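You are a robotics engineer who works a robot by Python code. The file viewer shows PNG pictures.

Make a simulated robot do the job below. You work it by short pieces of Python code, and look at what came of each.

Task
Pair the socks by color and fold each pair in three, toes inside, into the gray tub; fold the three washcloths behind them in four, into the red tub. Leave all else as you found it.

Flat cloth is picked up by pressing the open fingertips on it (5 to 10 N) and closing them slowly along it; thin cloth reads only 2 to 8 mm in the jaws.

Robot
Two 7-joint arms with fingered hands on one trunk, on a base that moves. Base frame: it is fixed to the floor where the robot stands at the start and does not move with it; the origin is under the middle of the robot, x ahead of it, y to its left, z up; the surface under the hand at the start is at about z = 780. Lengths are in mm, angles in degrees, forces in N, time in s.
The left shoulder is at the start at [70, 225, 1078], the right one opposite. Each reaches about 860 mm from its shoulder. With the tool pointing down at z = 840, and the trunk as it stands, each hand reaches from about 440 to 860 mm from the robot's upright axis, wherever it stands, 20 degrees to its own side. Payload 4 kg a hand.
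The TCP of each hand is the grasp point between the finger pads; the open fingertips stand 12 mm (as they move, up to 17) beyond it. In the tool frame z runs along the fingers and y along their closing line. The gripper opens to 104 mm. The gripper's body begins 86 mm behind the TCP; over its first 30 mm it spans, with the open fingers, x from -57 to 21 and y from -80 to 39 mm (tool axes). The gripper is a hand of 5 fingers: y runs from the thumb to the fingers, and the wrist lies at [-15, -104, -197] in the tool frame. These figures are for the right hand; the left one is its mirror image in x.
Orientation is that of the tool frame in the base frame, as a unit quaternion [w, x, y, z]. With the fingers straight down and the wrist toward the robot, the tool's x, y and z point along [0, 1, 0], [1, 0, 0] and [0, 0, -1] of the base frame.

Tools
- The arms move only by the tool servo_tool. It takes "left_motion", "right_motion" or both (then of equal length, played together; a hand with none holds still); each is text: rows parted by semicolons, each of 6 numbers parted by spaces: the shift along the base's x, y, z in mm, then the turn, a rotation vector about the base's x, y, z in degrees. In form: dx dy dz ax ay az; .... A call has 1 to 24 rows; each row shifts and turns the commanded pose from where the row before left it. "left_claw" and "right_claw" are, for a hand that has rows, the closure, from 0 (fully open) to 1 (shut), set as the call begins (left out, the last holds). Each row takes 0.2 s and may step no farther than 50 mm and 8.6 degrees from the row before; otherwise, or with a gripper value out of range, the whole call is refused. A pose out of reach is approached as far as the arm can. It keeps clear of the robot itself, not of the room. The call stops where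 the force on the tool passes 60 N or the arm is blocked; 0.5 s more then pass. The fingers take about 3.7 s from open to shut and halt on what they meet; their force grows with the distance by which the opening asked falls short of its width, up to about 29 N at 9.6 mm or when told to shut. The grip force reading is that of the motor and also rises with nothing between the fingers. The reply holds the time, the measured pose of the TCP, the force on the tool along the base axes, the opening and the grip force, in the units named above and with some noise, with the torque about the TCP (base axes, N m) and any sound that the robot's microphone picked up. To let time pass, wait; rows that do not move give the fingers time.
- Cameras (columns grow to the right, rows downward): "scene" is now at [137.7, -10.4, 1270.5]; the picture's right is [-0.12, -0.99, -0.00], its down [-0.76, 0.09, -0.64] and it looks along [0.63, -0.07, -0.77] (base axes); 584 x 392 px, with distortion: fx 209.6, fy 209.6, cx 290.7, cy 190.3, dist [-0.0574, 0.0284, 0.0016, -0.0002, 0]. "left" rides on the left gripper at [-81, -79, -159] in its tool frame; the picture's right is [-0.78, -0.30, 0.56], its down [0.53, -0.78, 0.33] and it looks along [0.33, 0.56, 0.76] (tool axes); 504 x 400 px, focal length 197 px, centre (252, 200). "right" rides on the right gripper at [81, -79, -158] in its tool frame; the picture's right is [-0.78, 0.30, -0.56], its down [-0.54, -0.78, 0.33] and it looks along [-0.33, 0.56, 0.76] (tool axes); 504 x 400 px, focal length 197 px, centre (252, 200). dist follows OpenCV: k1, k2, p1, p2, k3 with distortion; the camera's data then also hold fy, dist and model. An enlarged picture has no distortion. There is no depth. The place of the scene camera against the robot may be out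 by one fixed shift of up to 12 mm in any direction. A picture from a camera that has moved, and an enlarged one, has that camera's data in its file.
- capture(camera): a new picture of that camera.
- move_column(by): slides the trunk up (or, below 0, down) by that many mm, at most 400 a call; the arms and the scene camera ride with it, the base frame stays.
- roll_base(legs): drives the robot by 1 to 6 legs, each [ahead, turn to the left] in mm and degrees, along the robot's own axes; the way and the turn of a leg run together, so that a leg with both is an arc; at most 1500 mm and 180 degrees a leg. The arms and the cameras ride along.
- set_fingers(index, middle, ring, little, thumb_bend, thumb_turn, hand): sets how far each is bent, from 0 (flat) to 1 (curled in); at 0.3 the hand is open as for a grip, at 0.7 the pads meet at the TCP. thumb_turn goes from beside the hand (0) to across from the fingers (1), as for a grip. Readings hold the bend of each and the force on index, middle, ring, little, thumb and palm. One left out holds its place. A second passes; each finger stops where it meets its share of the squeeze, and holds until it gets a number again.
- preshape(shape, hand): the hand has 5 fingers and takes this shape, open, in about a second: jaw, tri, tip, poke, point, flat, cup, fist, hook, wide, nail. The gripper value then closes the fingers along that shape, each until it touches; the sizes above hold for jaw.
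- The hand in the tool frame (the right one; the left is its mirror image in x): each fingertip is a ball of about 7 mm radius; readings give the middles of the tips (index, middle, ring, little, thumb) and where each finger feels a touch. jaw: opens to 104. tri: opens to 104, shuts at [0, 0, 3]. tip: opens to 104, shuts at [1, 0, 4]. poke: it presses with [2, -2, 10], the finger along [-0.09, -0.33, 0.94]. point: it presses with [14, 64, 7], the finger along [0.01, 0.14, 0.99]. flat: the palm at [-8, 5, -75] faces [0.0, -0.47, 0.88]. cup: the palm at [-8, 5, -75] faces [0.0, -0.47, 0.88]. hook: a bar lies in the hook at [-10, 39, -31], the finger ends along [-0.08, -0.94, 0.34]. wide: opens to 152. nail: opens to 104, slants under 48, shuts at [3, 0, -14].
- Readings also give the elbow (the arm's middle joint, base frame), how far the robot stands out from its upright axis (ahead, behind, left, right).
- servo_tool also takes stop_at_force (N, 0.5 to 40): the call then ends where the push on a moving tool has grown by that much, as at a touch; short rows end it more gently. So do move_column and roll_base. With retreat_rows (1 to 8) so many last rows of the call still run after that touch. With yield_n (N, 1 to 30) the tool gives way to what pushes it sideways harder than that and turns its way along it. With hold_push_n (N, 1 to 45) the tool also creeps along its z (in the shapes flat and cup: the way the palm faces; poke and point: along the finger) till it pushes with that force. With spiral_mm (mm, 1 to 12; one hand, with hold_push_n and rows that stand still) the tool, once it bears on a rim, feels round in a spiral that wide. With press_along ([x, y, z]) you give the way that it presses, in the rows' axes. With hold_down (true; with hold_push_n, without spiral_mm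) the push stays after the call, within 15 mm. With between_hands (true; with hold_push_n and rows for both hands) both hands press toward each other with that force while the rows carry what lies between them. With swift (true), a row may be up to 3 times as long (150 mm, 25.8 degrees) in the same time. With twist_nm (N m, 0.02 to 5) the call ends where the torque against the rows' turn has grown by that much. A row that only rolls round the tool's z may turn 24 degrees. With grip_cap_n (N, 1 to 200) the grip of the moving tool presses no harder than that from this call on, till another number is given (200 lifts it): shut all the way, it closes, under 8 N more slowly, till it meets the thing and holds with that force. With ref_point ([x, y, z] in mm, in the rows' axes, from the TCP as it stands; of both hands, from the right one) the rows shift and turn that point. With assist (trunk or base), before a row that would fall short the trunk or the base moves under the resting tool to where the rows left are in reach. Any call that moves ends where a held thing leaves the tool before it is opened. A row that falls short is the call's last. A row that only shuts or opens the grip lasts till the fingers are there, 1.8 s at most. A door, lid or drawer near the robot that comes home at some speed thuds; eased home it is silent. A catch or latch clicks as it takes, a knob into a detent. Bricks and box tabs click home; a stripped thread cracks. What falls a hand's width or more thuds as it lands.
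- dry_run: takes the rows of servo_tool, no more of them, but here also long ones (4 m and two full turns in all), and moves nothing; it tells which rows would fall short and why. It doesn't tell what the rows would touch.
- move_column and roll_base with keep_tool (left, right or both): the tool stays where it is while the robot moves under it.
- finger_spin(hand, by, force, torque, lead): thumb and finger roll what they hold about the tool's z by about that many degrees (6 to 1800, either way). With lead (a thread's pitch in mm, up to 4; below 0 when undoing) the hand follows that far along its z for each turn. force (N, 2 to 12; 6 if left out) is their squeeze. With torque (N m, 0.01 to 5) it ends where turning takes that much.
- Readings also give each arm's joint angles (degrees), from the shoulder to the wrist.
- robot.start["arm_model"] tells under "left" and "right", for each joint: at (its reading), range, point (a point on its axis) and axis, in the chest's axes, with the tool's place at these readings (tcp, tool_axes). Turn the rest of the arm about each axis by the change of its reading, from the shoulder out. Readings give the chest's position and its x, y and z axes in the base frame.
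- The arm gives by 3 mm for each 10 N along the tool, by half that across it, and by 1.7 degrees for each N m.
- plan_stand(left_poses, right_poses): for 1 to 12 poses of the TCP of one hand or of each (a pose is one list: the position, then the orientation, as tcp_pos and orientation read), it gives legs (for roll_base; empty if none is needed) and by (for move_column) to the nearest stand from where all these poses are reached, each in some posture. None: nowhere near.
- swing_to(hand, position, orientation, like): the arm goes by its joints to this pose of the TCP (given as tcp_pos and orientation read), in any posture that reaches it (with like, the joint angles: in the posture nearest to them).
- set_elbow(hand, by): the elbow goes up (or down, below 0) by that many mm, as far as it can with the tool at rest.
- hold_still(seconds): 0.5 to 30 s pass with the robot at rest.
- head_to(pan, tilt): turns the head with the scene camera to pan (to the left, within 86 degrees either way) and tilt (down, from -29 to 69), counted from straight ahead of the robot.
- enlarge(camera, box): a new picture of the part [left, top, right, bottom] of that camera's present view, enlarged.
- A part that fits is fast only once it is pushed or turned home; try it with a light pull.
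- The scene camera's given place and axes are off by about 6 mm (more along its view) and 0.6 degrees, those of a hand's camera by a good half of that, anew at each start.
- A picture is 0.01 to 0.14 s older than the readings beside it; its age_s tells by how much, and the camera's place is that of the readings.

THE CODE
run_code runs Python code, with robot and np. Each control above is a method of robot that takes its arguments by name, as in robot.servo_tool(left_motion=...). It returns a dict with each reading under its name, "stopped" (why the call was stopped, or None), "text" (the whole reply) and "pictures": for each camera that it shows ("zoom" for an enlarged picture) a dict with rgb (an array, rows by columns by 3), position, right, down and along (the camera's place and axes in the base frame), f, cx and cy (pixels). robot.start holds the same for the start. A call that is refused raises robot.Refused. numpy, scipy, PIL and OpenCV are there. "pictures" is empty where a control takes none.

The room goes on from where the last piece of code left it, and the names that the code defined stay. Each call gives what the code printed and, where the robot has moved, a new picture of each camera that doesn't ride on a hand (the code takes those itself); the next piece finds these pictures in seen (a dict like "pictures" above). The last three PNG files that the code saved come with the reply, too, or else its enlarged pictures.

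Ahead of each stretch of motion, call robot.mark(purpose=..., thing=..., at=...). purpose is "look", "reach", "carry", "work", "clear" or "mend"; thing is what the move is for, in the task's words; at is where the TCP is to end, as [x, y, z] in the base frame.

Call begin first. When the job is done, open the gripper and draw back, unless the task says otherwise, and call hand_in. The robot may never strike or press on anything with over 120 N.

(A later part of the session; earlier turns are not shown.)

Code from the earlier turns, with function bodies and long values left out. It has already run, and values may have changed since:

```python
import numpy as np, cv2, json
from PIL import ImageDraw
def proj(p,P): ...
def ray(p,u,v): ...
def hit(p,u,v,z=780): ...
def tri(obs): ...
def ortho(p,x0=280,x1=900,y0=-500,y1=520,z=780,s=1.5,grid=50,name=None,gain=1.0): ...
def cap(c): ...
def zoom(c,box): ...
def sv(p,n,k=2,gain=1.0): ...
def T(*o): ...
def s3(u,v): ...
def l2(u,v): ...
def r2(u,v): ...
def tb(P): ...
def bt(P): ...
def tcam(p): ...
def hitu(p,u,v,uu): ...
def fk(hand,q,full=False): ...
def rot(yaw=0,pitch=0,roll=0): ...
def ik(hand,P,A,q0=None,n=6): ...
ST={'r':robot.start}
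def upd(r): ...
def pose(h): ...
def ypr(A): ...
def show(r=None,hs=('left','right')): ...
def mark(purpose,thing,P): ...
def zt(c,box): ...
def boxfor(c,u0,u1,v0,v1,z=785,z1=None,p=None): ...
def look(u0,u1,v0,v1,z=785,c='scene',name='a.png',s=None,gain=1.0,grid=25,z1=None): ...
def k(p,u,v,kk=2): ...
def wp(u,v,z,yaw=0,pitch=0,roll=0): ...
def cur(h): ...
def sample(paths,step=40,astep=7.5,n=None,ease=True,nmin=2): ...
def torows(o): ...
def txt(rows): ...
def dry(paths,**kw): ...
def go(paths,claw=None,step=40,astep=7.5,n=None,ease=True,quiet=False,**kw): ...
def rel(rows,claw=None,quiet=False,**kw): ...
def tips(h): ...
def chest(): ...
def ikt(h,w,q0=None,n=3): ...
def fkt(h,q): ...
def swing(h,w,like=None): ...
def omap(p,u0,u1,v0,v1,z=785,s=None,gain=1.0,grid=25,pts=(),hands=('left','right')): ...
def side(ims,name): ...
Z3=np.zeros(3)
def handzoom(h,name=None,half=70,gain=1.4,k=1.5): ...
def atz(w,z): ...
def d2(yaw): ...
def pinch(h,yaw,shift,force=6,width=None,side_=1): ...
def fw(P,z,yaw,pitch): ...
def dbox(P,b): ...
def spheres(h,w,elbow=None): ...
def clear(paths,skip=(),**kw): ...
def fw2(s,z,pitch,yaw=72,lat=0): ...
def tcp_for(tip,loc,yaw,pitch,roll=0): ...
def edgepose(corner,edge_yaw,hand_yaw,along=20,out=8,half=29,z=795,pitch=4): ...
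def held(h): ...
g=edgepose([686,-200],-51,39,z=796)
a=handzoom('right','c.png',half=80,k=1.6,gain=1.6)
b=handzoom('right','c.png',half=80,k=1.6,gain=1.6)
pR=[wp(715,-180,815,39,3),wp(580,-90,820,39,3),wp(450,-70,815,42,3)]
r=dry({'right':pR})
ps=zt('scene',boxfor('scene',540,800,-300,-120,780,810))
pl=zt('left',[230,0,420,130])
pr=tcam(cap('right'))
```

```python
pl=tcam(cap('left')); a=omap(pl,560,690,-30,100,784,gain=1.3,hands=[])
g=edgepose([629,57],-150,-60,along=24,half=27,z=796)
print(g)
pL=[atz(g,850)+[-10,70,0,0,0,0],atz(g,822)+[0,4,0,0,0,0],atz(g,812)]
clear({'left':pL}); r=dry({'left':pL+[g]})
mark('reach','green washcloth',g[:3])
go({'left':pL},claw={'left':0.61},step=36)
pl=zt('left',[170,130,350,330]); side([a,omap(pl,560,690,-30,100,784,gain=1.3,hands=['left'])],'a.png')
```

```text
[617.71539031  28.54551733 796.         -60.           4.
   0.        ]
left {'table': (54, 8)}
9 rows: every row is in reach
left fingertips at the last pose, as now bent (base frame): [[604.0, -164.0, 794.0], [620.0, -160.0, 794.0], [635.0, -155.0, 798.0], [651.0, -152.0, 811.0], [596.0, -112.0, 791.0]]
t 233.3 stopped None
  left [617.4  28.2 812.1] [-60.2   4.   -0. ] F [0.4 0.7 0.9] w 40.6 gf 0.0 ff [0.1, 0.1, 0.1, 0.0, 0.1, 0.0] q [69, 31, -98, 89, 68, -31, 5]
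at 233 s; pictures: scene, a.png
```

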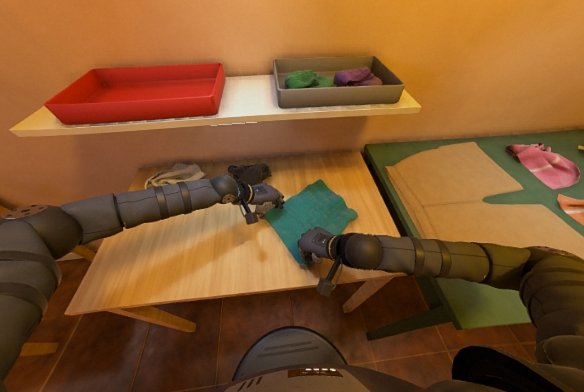

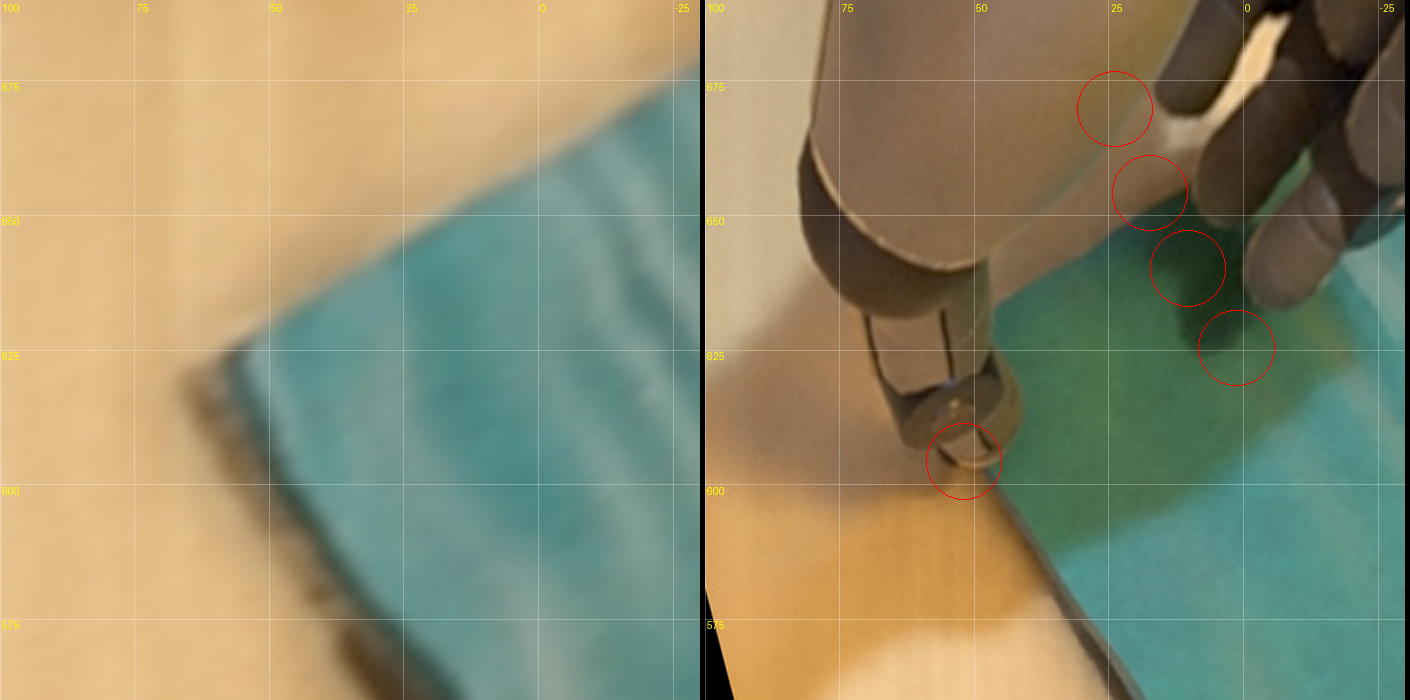

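```python
def epinch(h,g,shift=20,force=7):
    go({h:[g]},step=9,quiet=True)
    r=rel({h:[Z3]*3},hold_push_n=force,quiet=True)
    a=handzoom(h,'c.png',half=80,k=1.6,gain=1.6)
    n=int(round(r[h+'_grip_width']/5.6))
    r=rel({h:[d2(g[3])*shift/n]*n+[Z3]*3},claw={h:1},hold_push_n=force); print(r[h+'_fingertips'],'HELD' if held(h) else 'NOT HELD')
    b=handzoom(h,'c.png',half=80,k=1.6,gain=1.6); side([a,b],'c.png'); return held(h)
g=wp(611.5,31,795.5,-60,4)
epinch('left',g,shift=18)
print(pose('left')[0],pose('right')[0],np.linalg.norm(pose('left')[0]-pose('right')[0]))
```

```text
t 237.5 stopped None
  left [621.1  13.6 793.6] [-59.6   4.4   0.1] F [-0.5  0.8  6.2] w 0.0 gf 28.5 ff [0.0, 0.0, 0.1, 0.0, 0.1, 0.1] q [67, 27, -97, 86, 66, -30, 5]
[[-6.8, 3.4, 4.7], [9.1, 3.2, 3.9], [28.3, 0.1, 1.0], [42.9, 1.1, -11.8], [1.3, -11.4, 3.8]] HELD
[621.13381889  13.55835656 793.6       ] [448.8227743  -70.58553159 811.5       ] 192.59205591093308
at 238 s; pictures: scene, c.png
```

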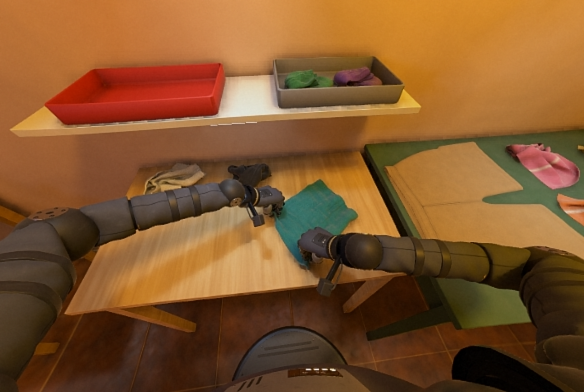

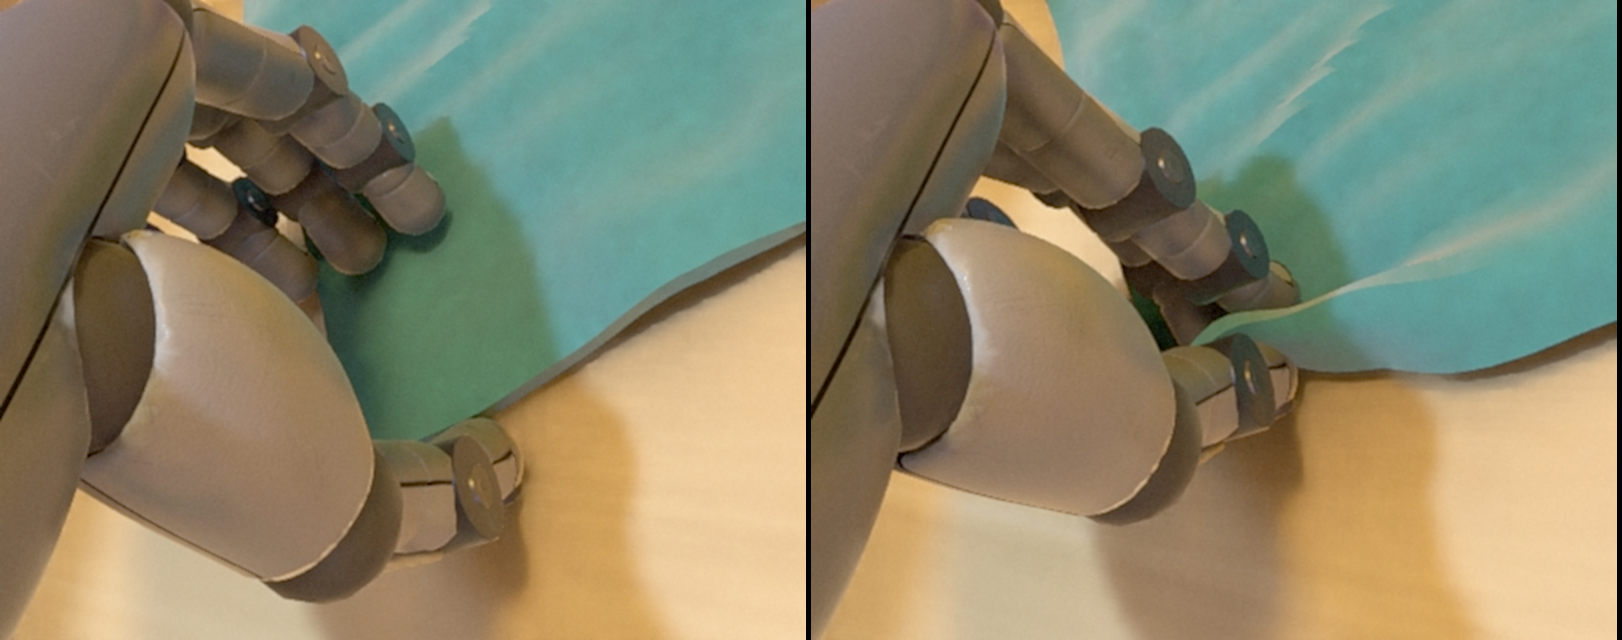

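```python
def pair(u,v,z,ly=90,dist=190,dz=0,L=(0,0,0),Rr=(60,0,0)):
    """dz: right hand higher than left"""
    hd=np.sqrt(dist**2-dz**2)/2; o=hd*d2(ly)
    return wp(u+o[0],v+o[1],z-dz/2,*L),wp(u-o[0],v-o[1],z+dz/2,*Rr)
def both(ws): return {'left':[w[0] for w in ws],'right':[w[1] for w in ws]}
ws=[pair(535,-30,850,30,190,18,(-56,4,0),(44,3,0)),pair(530,-25,930,48,190,20,(-42,4,0),(52,3,0)),pair(510,-5,1020,72,190,24,(-22,2,0),(62,0,0)),pair(490,20,1105,90,190,26,(-10,0,0),(70,0,0))]
lay=[pair(470,20,1050,90,190,26,(-10,0,0),(70,0,0)),pair(630,20,890,90,190,20,(-10,5,0),(60,0,-15)),pair(490,20,805,97,190,0,(-5,5,0),(80,0,0))]
clear(both(ws+lay)); r=dry(both(ws+lay))
```

```text
left {'table': (36, 0)}
right {'table': (45, 24)}
hands (75, 0)
24 rows: every row is in reach
left fingertips at the last pose, as now bent (base frame): [[493.0, -24.0, 797.0], [499.0, -11.0, 797.0], [502.0, 10.0, 799.0], [507.0, 24.0, 812.0], [482.0, -11.0, 797.0]]
right fingertips at the last pose, as now bent (base frame): [[461.0, -199.0, 800.0], [472.0, -205.0, 801.0], [490.0, -217.0, 805.0], [504.0, -222.0, 817.0], [459.0, -216.0, 801.0]]
at 238 s; pictures: scene
```

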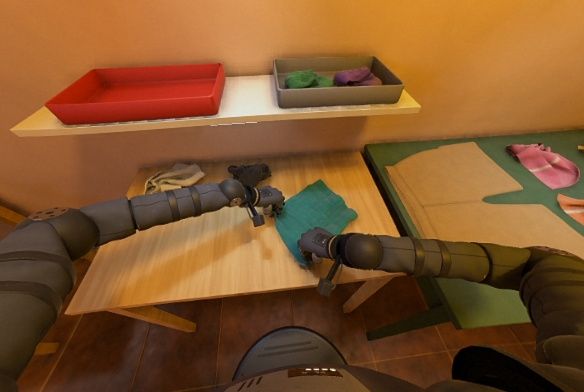

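```python
mark('work','green washcloth',ws[-1][0][:3])
go(both(ws),step=32)
def views(box=None):
    sv(cap('left'),'a.png',gain=1.3); sv(cap('right'),'b.png',gain=1.5); sv(zt('scene',box or [170,110,400,330]),'c.png',gain=1.2)
views()
```

```text
t 240.7 stopped None
  left [ 489.7  116.  1087. ] [-10.1  -0.5   0.1] F [ 0.6 -0.   1.2] w 0.0 gf 29.4 ff [0.0, 0.0, 0.0, 0.0, 0.0, 0.0] q [90, 44, -73, 138, 67, -96, 79]
  right [ 490.7  -73.3 1117.9] [69.8  0.5 -0.1] F [-0.8  0.9  0. ] w 0.0 gf 29.4 ff [0.0, 0.0, 0.1, 0.1, 0.0, 0.0] q [81, 48, -58, 124, 96, -77, 6]
at 242 s; pictures: scene, a.png, b.png, c.png
```

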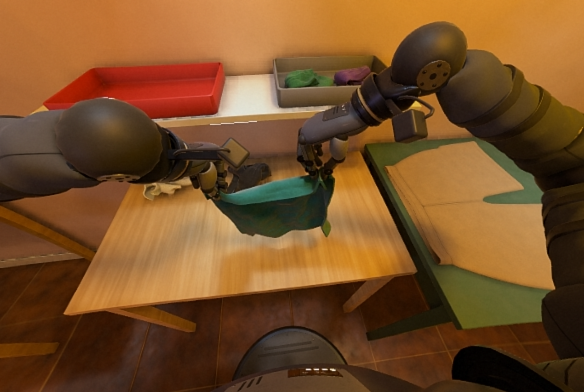

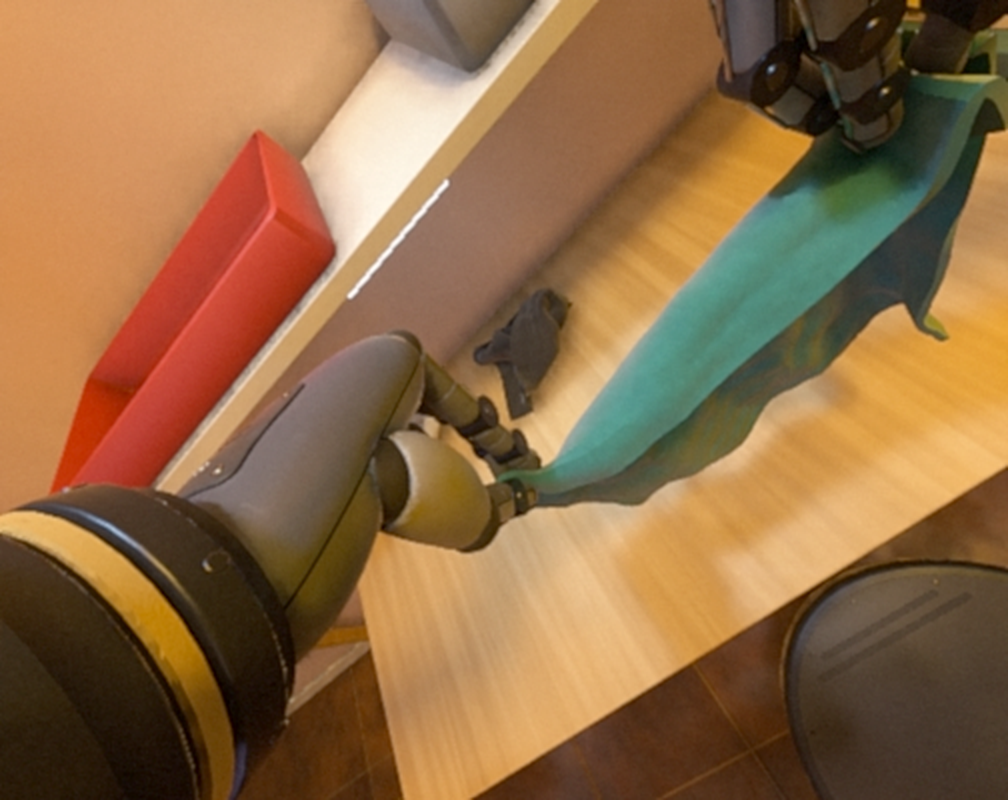

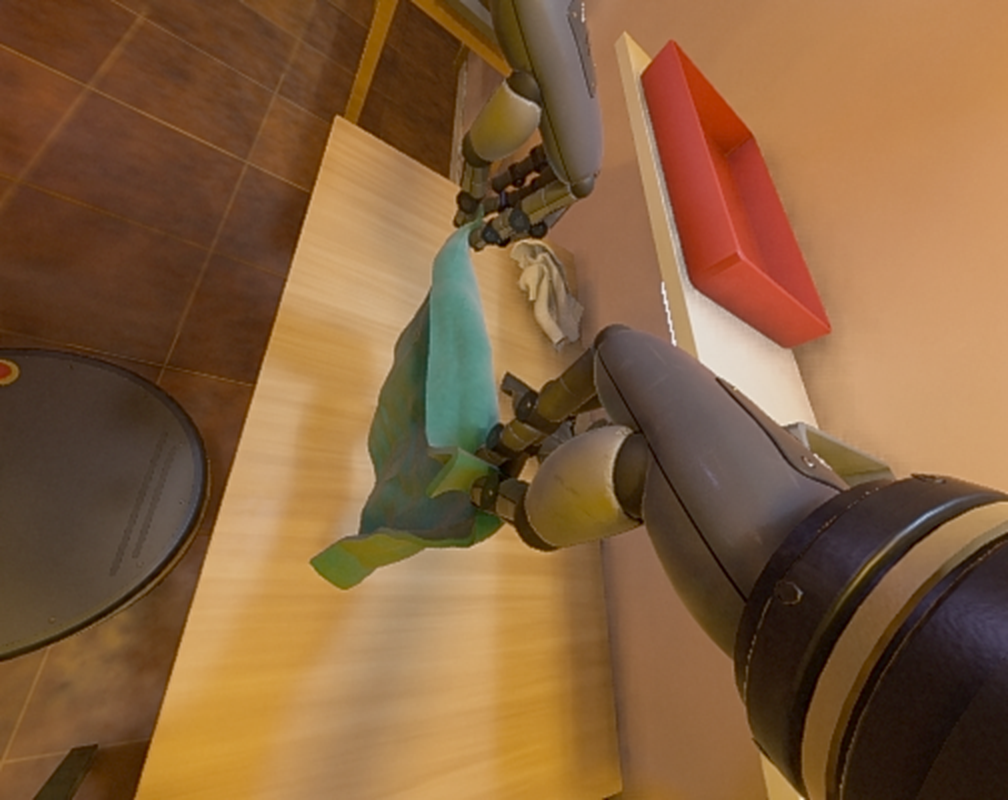

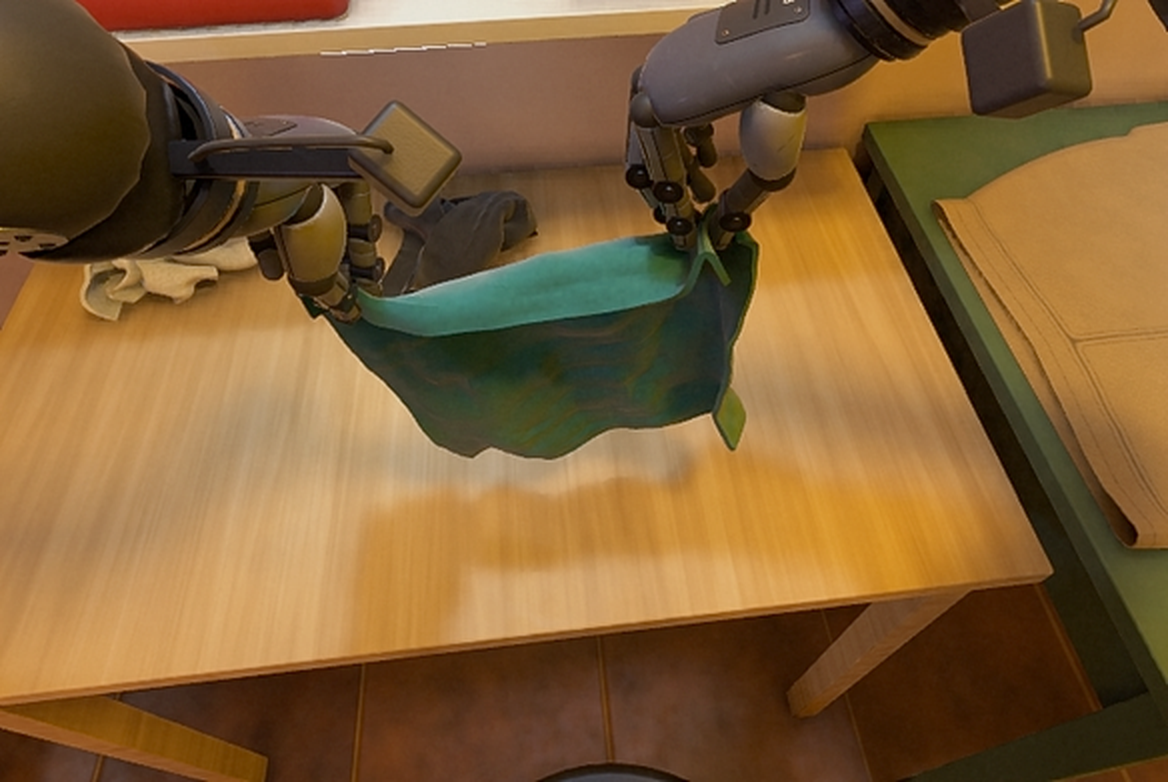

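```python
def views(box=None,gl=1.3):
    global VL,VR,VS
    VL=tcam(cap('left')); VR=tcam(cap('right')); VS=zt('scene',box or [170,110,400,330])
    sv(VL,'a.png',gain=gl); sv(VR,'b.png',gain=gl+.2); sv(VS,'c.png',gain=gl)
VL=tcam(cap('left')); VR=tcam(cap('right')); VS=zt('scene',[170,110,400,330])
T(k(VS,733,449),k(VL,944,338),k(VR,310,562)); T(k(VS,552,459),k(VL,640,504),k(VR,368,450)); T(k(VS,712,413),k(VL,903,303),k(VR,360,535))
ZS=zt('scene',[205,175,345,255]); sv(ZS,'a.png',gain=1.7)
ZR_=zt('right',[140,90,290,310]); sv(ZR_,'b.png',gain=1.7)
```

```text
[ 449. -111.  928.] [array([-3.3,  0.5]), array([5.5, 0.3]), array([2.3, 1.7])]
[504.  48. 829.] [array([-19.3,   2.1]), array([ 28.7, -18.9]), array([  4.2, -13.9])]
[468. -96. 963.] [array([-3.5, -4.8]), array([3.5, 3.8]), array([-1.6,  3.5])]
at 244 s; pictures: a.png, b.png
```

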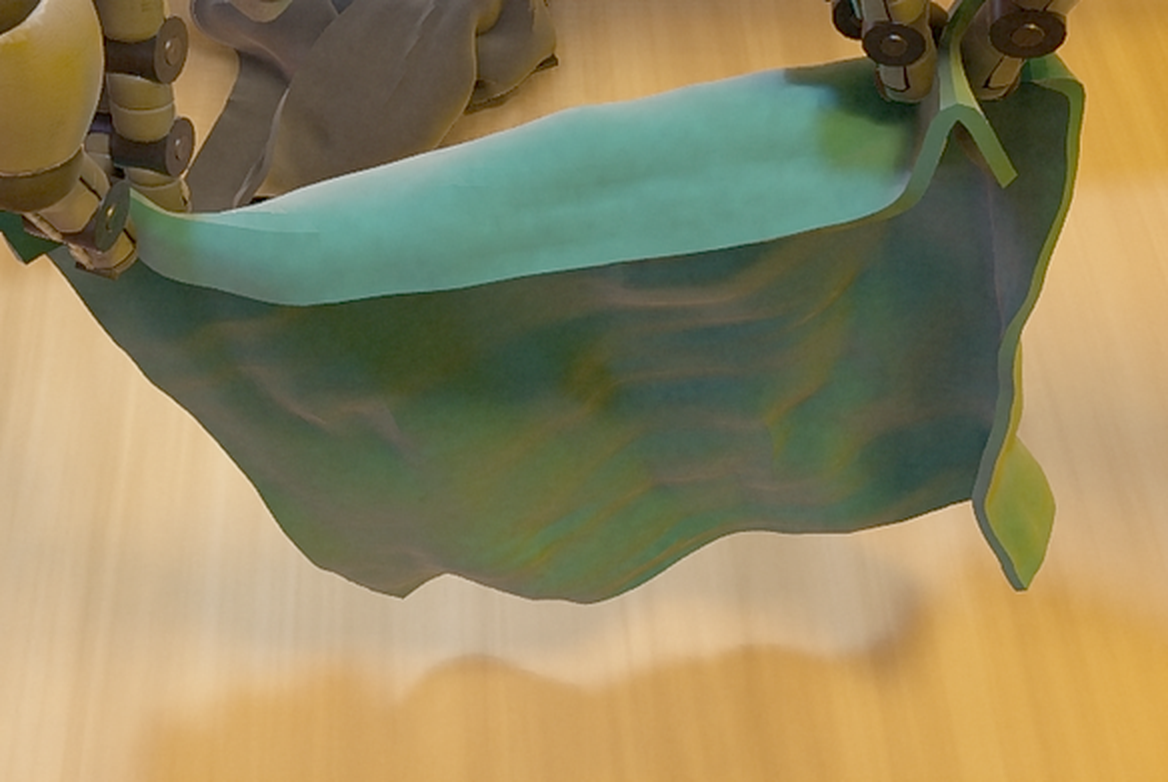

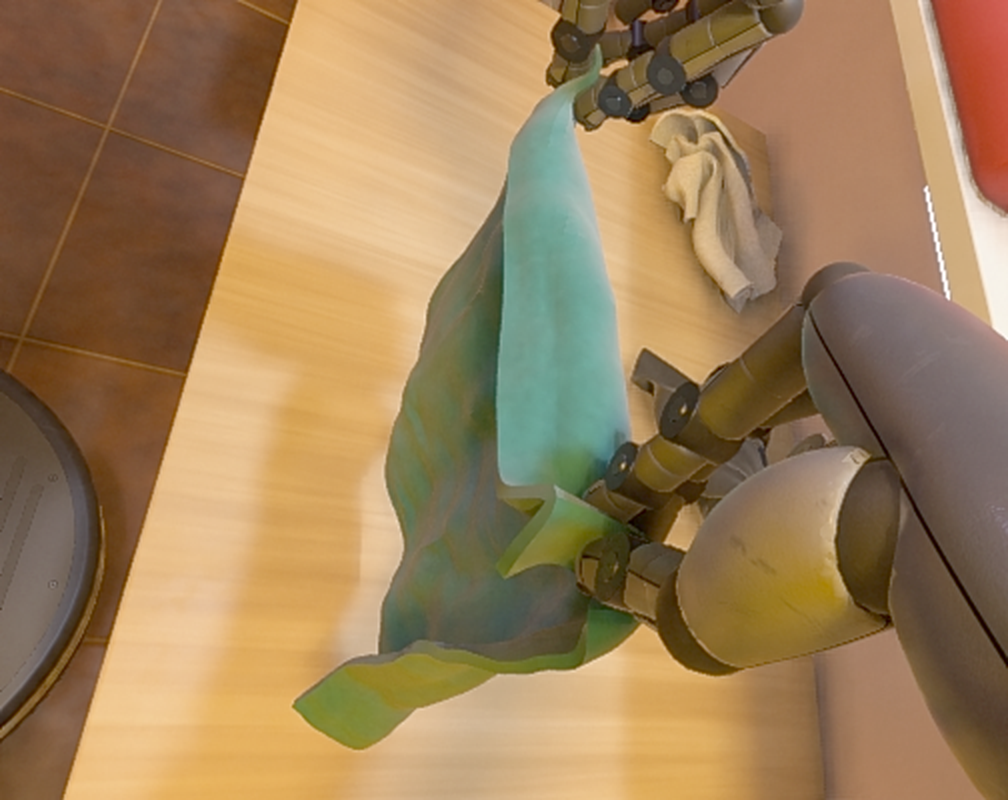

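```python
show()
```

```text
t 240.7 stopped None
  left [ 489.7  116.  1087. ] [-10.1  -0.5   0.1] F [ 0.6 -0.   1.2] w 0.0 gf 29.4 ff [0.0, 0.0, 0.0, 0.0, 0.0, 0.0] q [90, 44, -73, 138, 67, -96, 79]
  right [ 490.7  -73.3 1117.9] [69.8  0.5 -0.1] F [-0.8  0.9  0. ] w 0.0 gf 29.4 ff [0.0, 0.0, 0.1, 0.1, 0.0, 0.0] q [81, 48, -58, 124, 96, -77, 6]
at 244 s; pictures: none, as the robot has not moved
```

```python
views()
print(VS['position'],VS['along'],VS['f'],VS['rgb'].shape)
```

```text
[ 217.04038462    1.88717936 1402.9       ] [ 0.63525878 -0.07020575 -0.7691    ] 363.9 (391, 584, 3)
at 244 s; pictures: a.png, b.png, c.png
```

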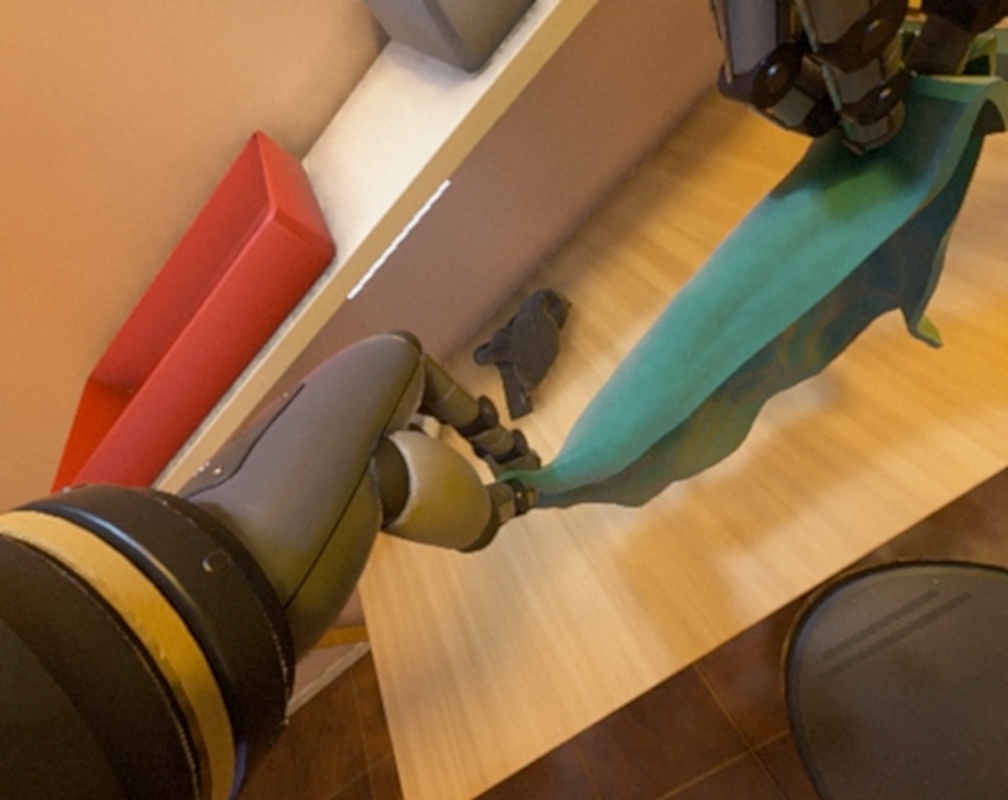

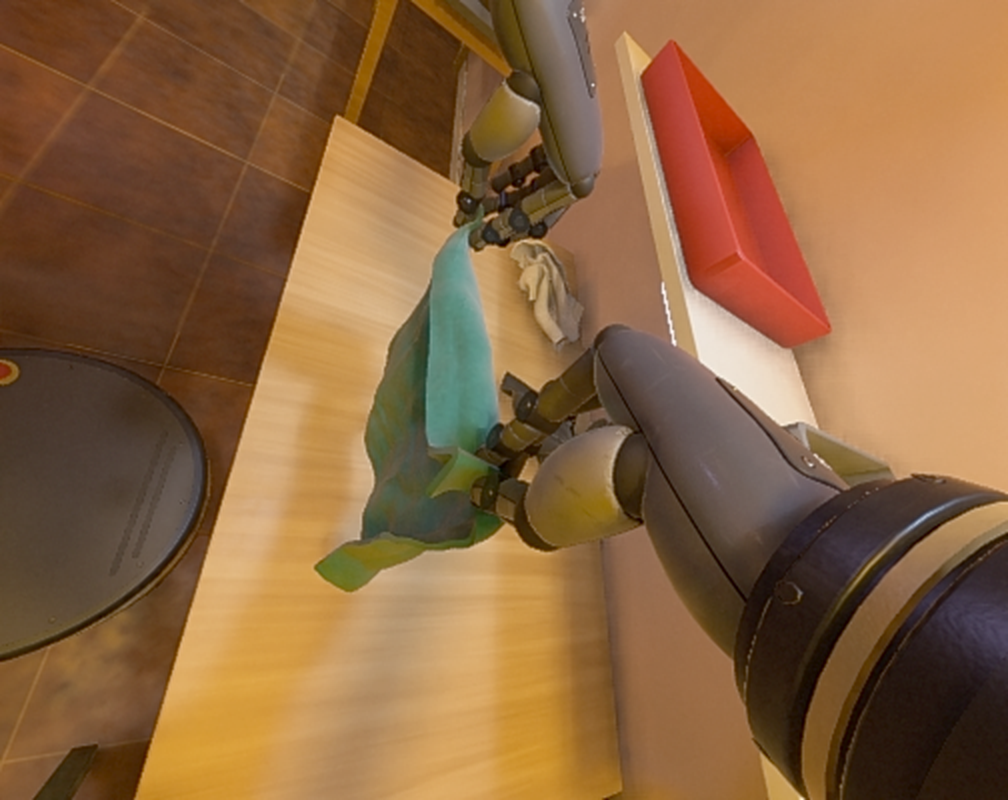

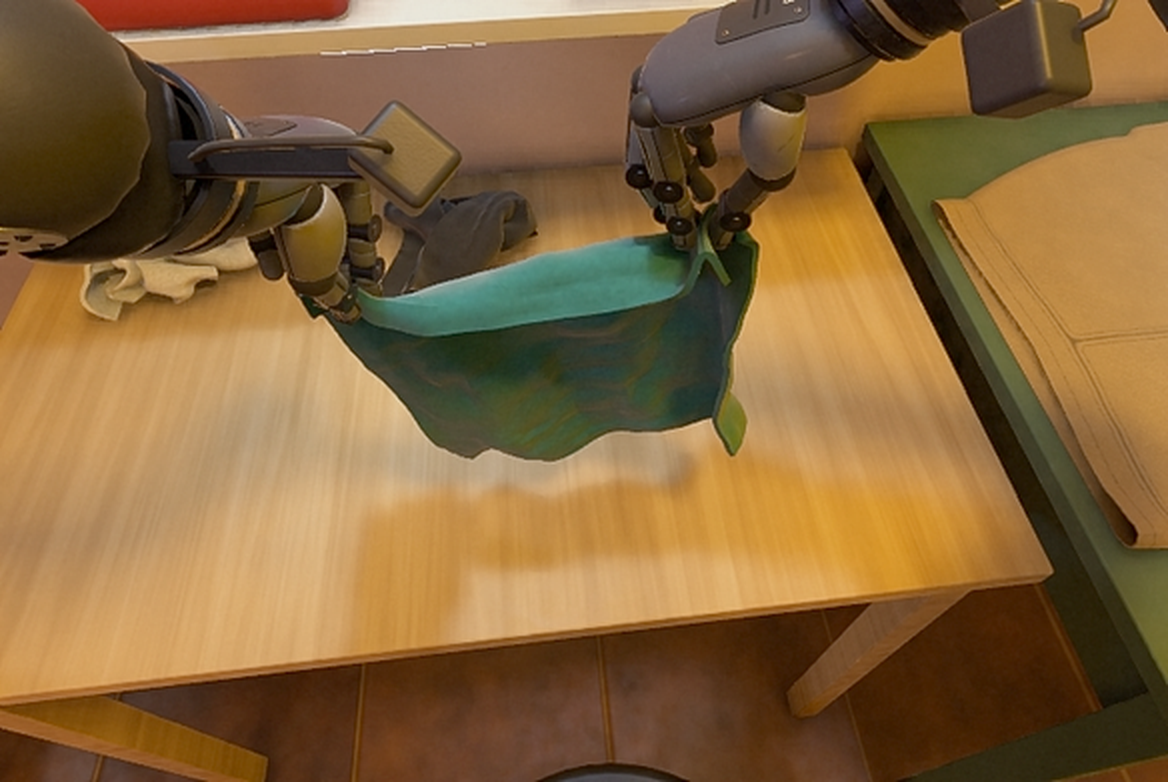

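```python
def epi(src,pts,dsts,zs=(800,830,860,890,920,950),gain=1.4):
    ims=[]
    for p,nm in dsts:
        im=sv(p,nm,gain=gain); d=ImageDraw.Draw(im)
        for j,(x,y) in enumerate(pts):
            col=[(255,0,0),(0,0,255),(255,255,0),(255,0,255),(255,255,255)][j%5]
            q=k(src,x,y)
            for z in zs:
                X=hit(src,q[1],q[2],z); c=proj(p,X)*2+.5
                d.ellipse([c[0]-2,c[1]-2,c[0]+2,c[1]+2],fill=col); d.text((c[0]+3,c[1]),str(z),fill=col)
        im.save(nm)
epi(VS,[(472,458),(548,461),(620,431),(712,417),(733,456)],[(VL,'a.png'),(VR,'b.png')],zs=(800,850,900,950))
```

```text
at 244 s; pictures: a.png, b.png
```

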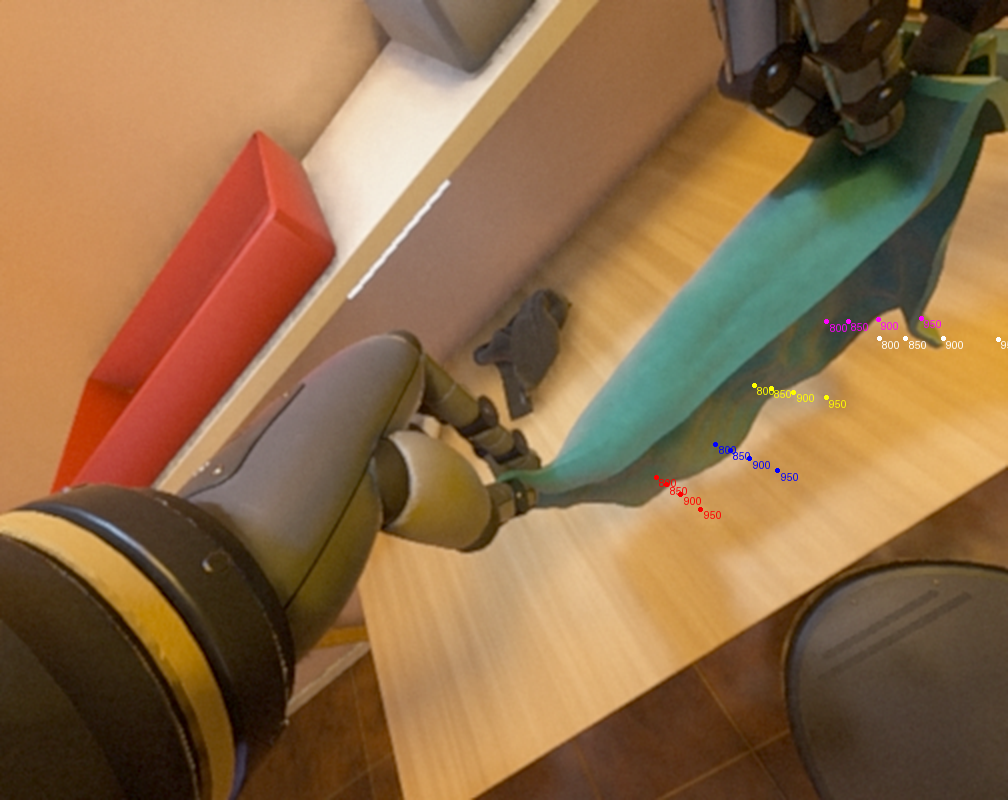

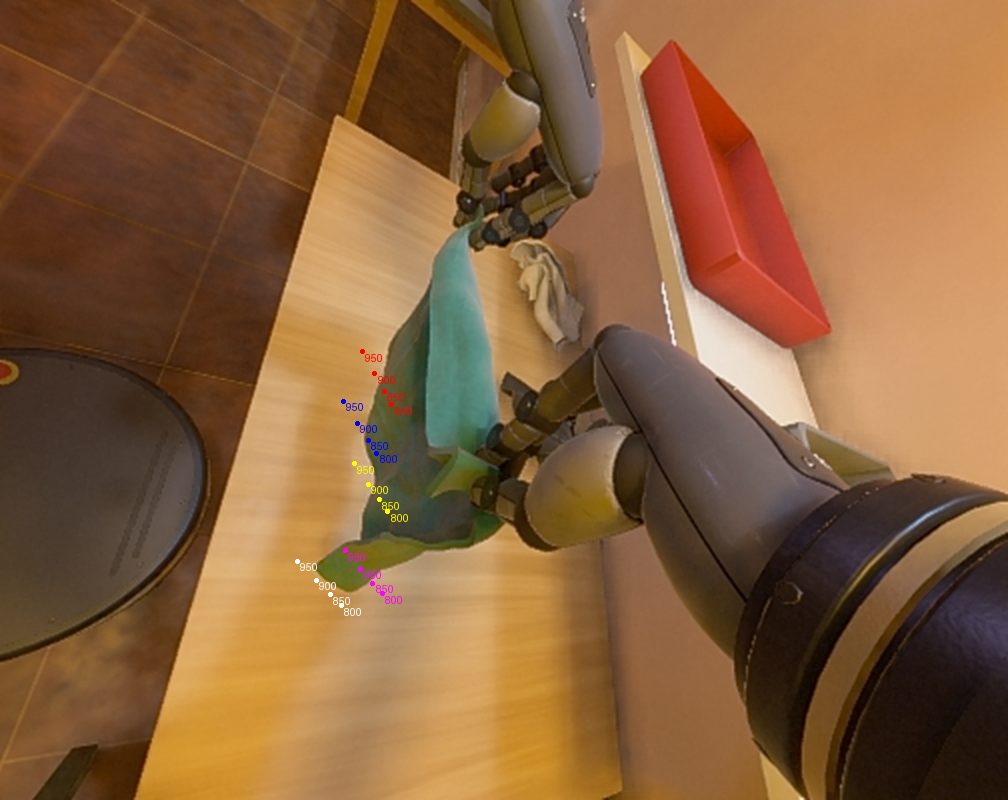

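```python
for (x,y),z in zip([(472,458),(548,461),(620,431),(712,417),(733,456)],[850,855,880,925,905]):
    q=k(VS,x,y); print(hit(VS,q[1],q[2],z).round(0))
zs=zt('scene',[230,170,350,260]); sv(zs,'c.png',gain=1.8)
zr=zt('right',[140,170,280,310]); sv(zr,'b.png',gain=1.8)
```

```text
[502.  80. 850.]
[490.  18. 855.]
[498. -42. 880.]
[ 478. -107.  925.]
[ 454. -121.  905.]
at 244 s; pictures: c.png, b.png
```

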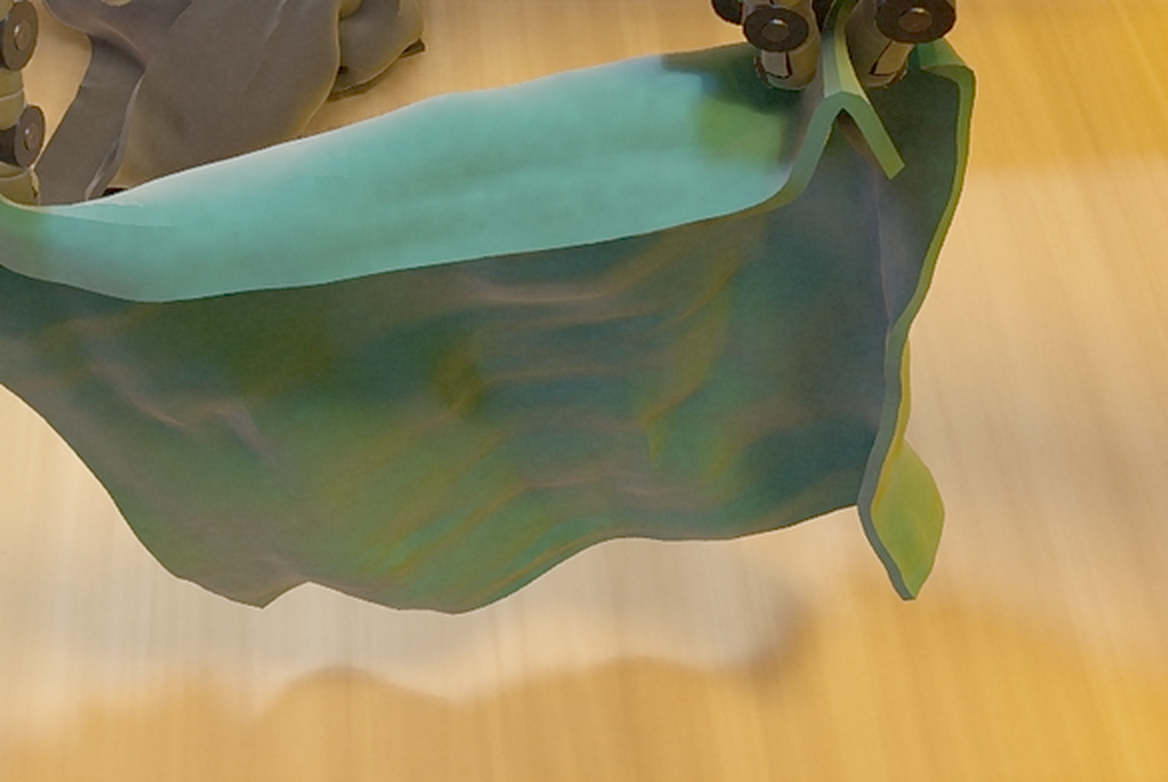

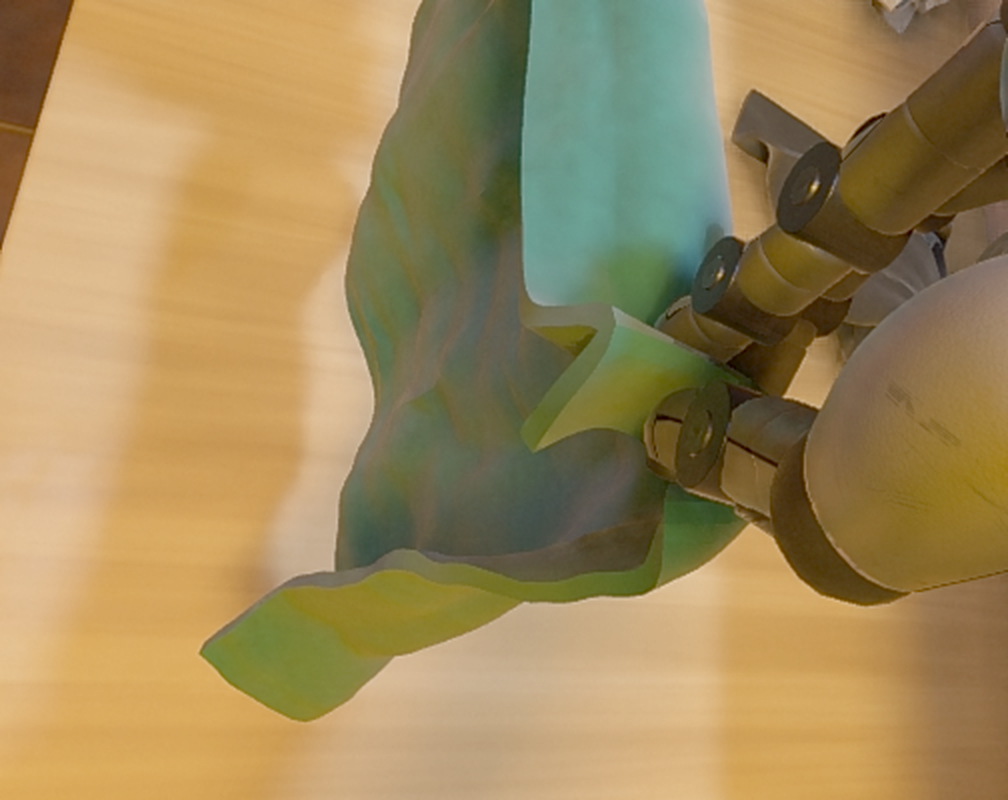

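```python
W=[pair(485,20,1050,90,190,12,(-10,0,0),(68,0,0)),pair(500,20,1003,90,190,5,(-10,0,0),(66,0,-3)),pair(555,20,945,90,190,5,(-10,2,0),(63,0,-9)),pair(625,20,890,90,190,5,(-10,5,0),(60,0,-15))]
P=both(W); clear(P); r=dry(P,step=20)
```

```text
left {}
right {}
hands (85, 9)
16 rows: every row is in reach
left fingertips at the last pose, as now bent (base frame): [[632.0, -64.0, 884.0], [640.0, -52.0, 884.0], [645.0, -31.0, 887.0], [651.0, -17.0, 900.0], [625.0, -50.0, 884.0]]
right fingertips at the last pose, as now bent (base frame): [[582.0, -233.0, 886.0], [590.0, -243.0, 890.0], [601.0, -259.0, 900.0], [611.0, -265.0, 915.0], [574.0, -248.0, 889.0]]
at 244 s; pictures: scene
```

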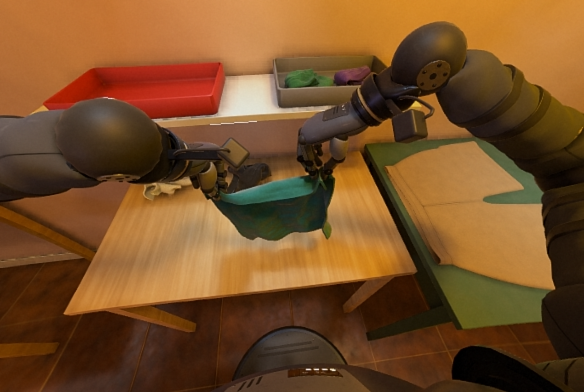

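```python
mark('work','green washcloth',W[-1][0][:3])
r=go(P,step=18)
views()
```

```text
t 247.8 stopped None
  left [625.8 114.5 887.8] [-10.2   4.9  -0.1] F [-0.3  0.2 -0.1] w 0.0 gf 29.1 ff [0.0, 0.1, 0.0, 0.0, 0.1, 0.1] q [69, 40, -90, 111, 31, -66, 72]
  right [625.  -75.5 892.3] [ 60.5  -0.1 -15.1] F [-0.4  0.6  1.3] w 0.0 gf 29.4 ff [0.1, 0.0, 0.1, 0.0, 0.0, 0.0] q [61, 41, -76, 107, 52, -54, 2]
at 248 s; pictures: scene, a.png, b.png, c.png
```

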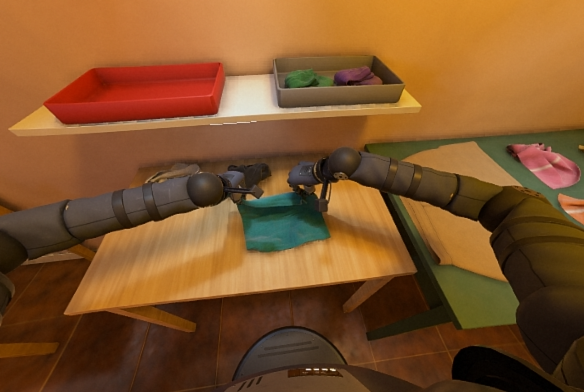

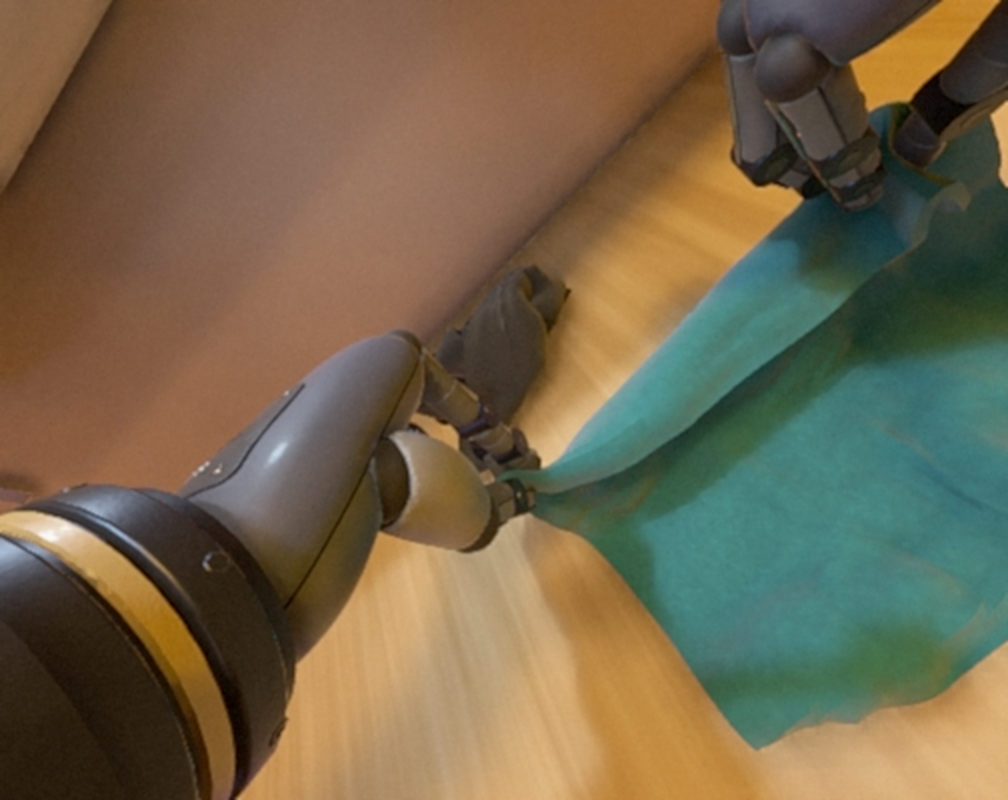

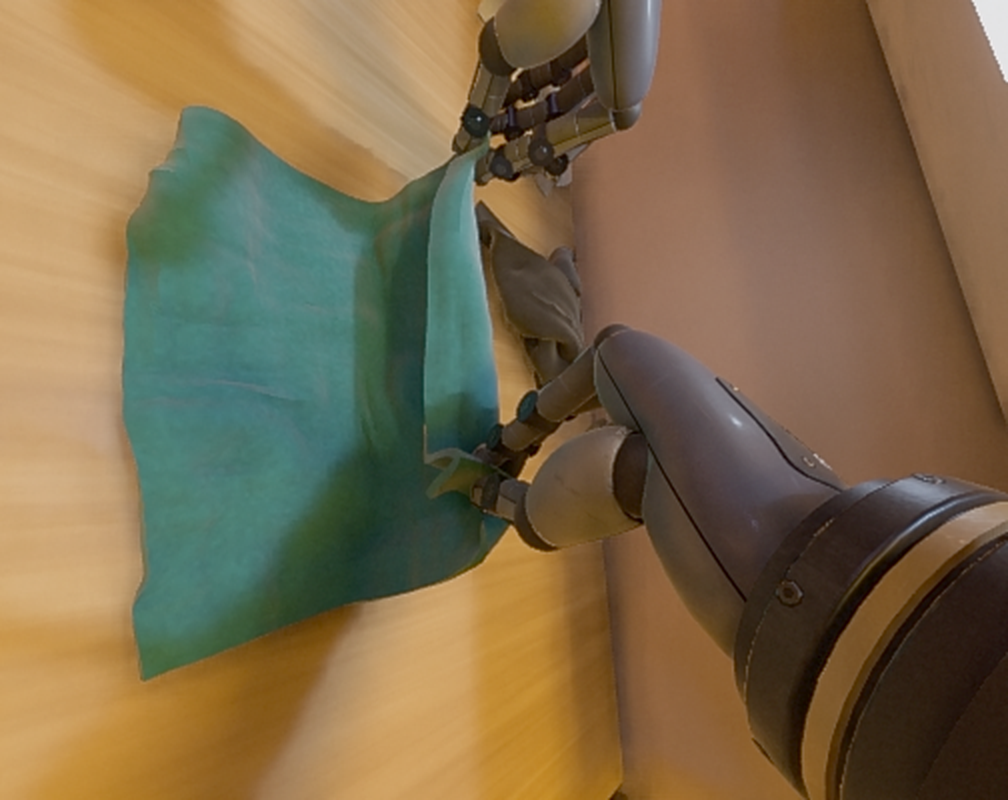

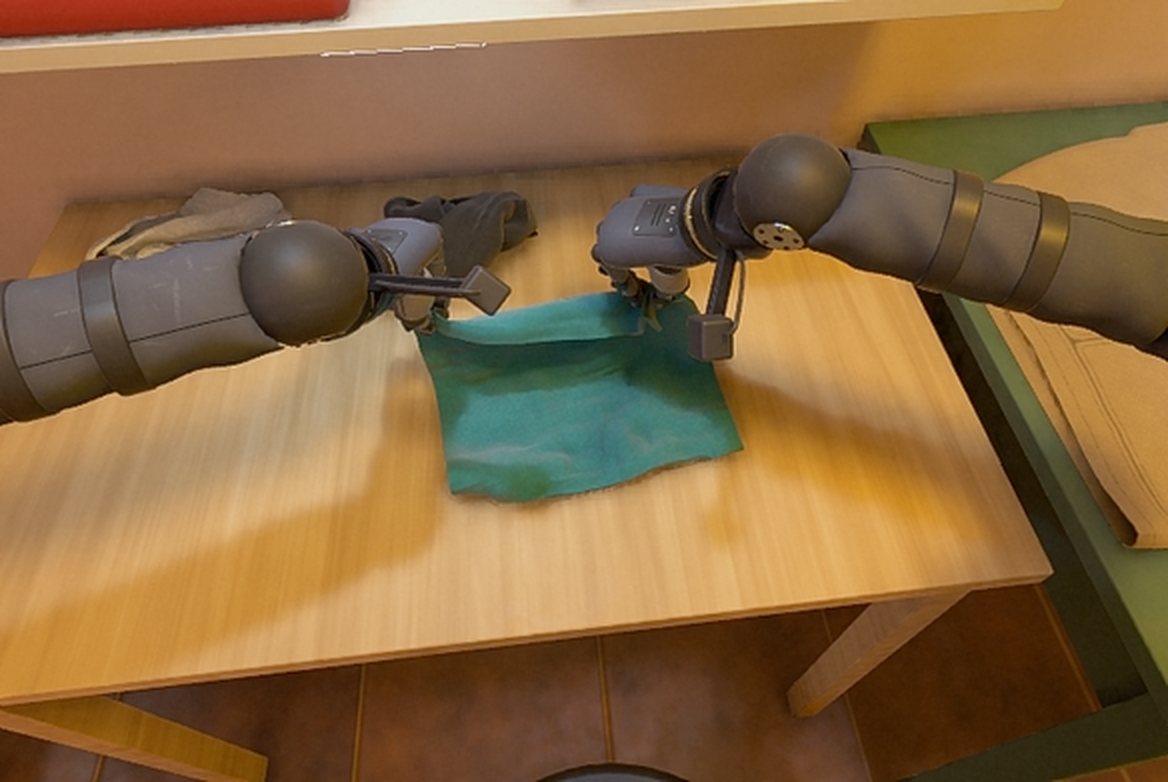

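```python
BL=T(k(VS,452,493),k(VL,755,749),k(VR,184,107))
BR=T(k(VS,743,449),k(VR,143,681))
print('held right corner'); T(k(VR,432,498),k(VS,662,332)); T(k(VR,432,498),k(VL,968,200))
print('lip edge near right'); T(k(VR,425,461),k(VL,910,250),k(VS,641,333))
for p,xy in [(VS,(452,493)),(VL,(755,749)),(VS,(743,449)),(VR,(143,681)),(VS,(520,503)),(VS,(600,488))]:
    q=k(p,*xy); print(hit(p,q[1],q[2],784).round(0))
ims=[omap(p,430,730,-200,180,784,gain=1.3,s=1.7) for p in (VS,VR,VL)]; side(ims,'a.png')
a=handzoom('left','c.png',half=60,k=1.6,gain=1.7); b=handzoom('right','c.png',half=60,k=1.6,gain=1.7); side([a,b],'c.png')
```

```text
[497. 106. 807.] [array([-1.3, -1.3]), array([2. , 1.4]), array([-1.4,  1.4])]
[ 518. -159.  783.] [array([-1.5,  0.5]), array([0.1, 3.9])]
held right corner
[567. -85. 914.] [array([-0.7, -0.1]), array([ 0.1, -0.2])]
[598. -85. 873.] [array([-1.5, -0.4]), array([-0.9, -1.8])]
lip edge near right
[602. -70. 863.] [array([-0.6,  2.5]), array([ 0.6, -4.2]), array([-2.2,  1.2])]
[504. 107. 784.]
[496. 112. 784.]
[ 518. -161.  784.]
[ 517. -155.  784.]
[488.  47. 784.]
[494. -25. 784.]
at 248 s; pictures: a.png, c.png
```

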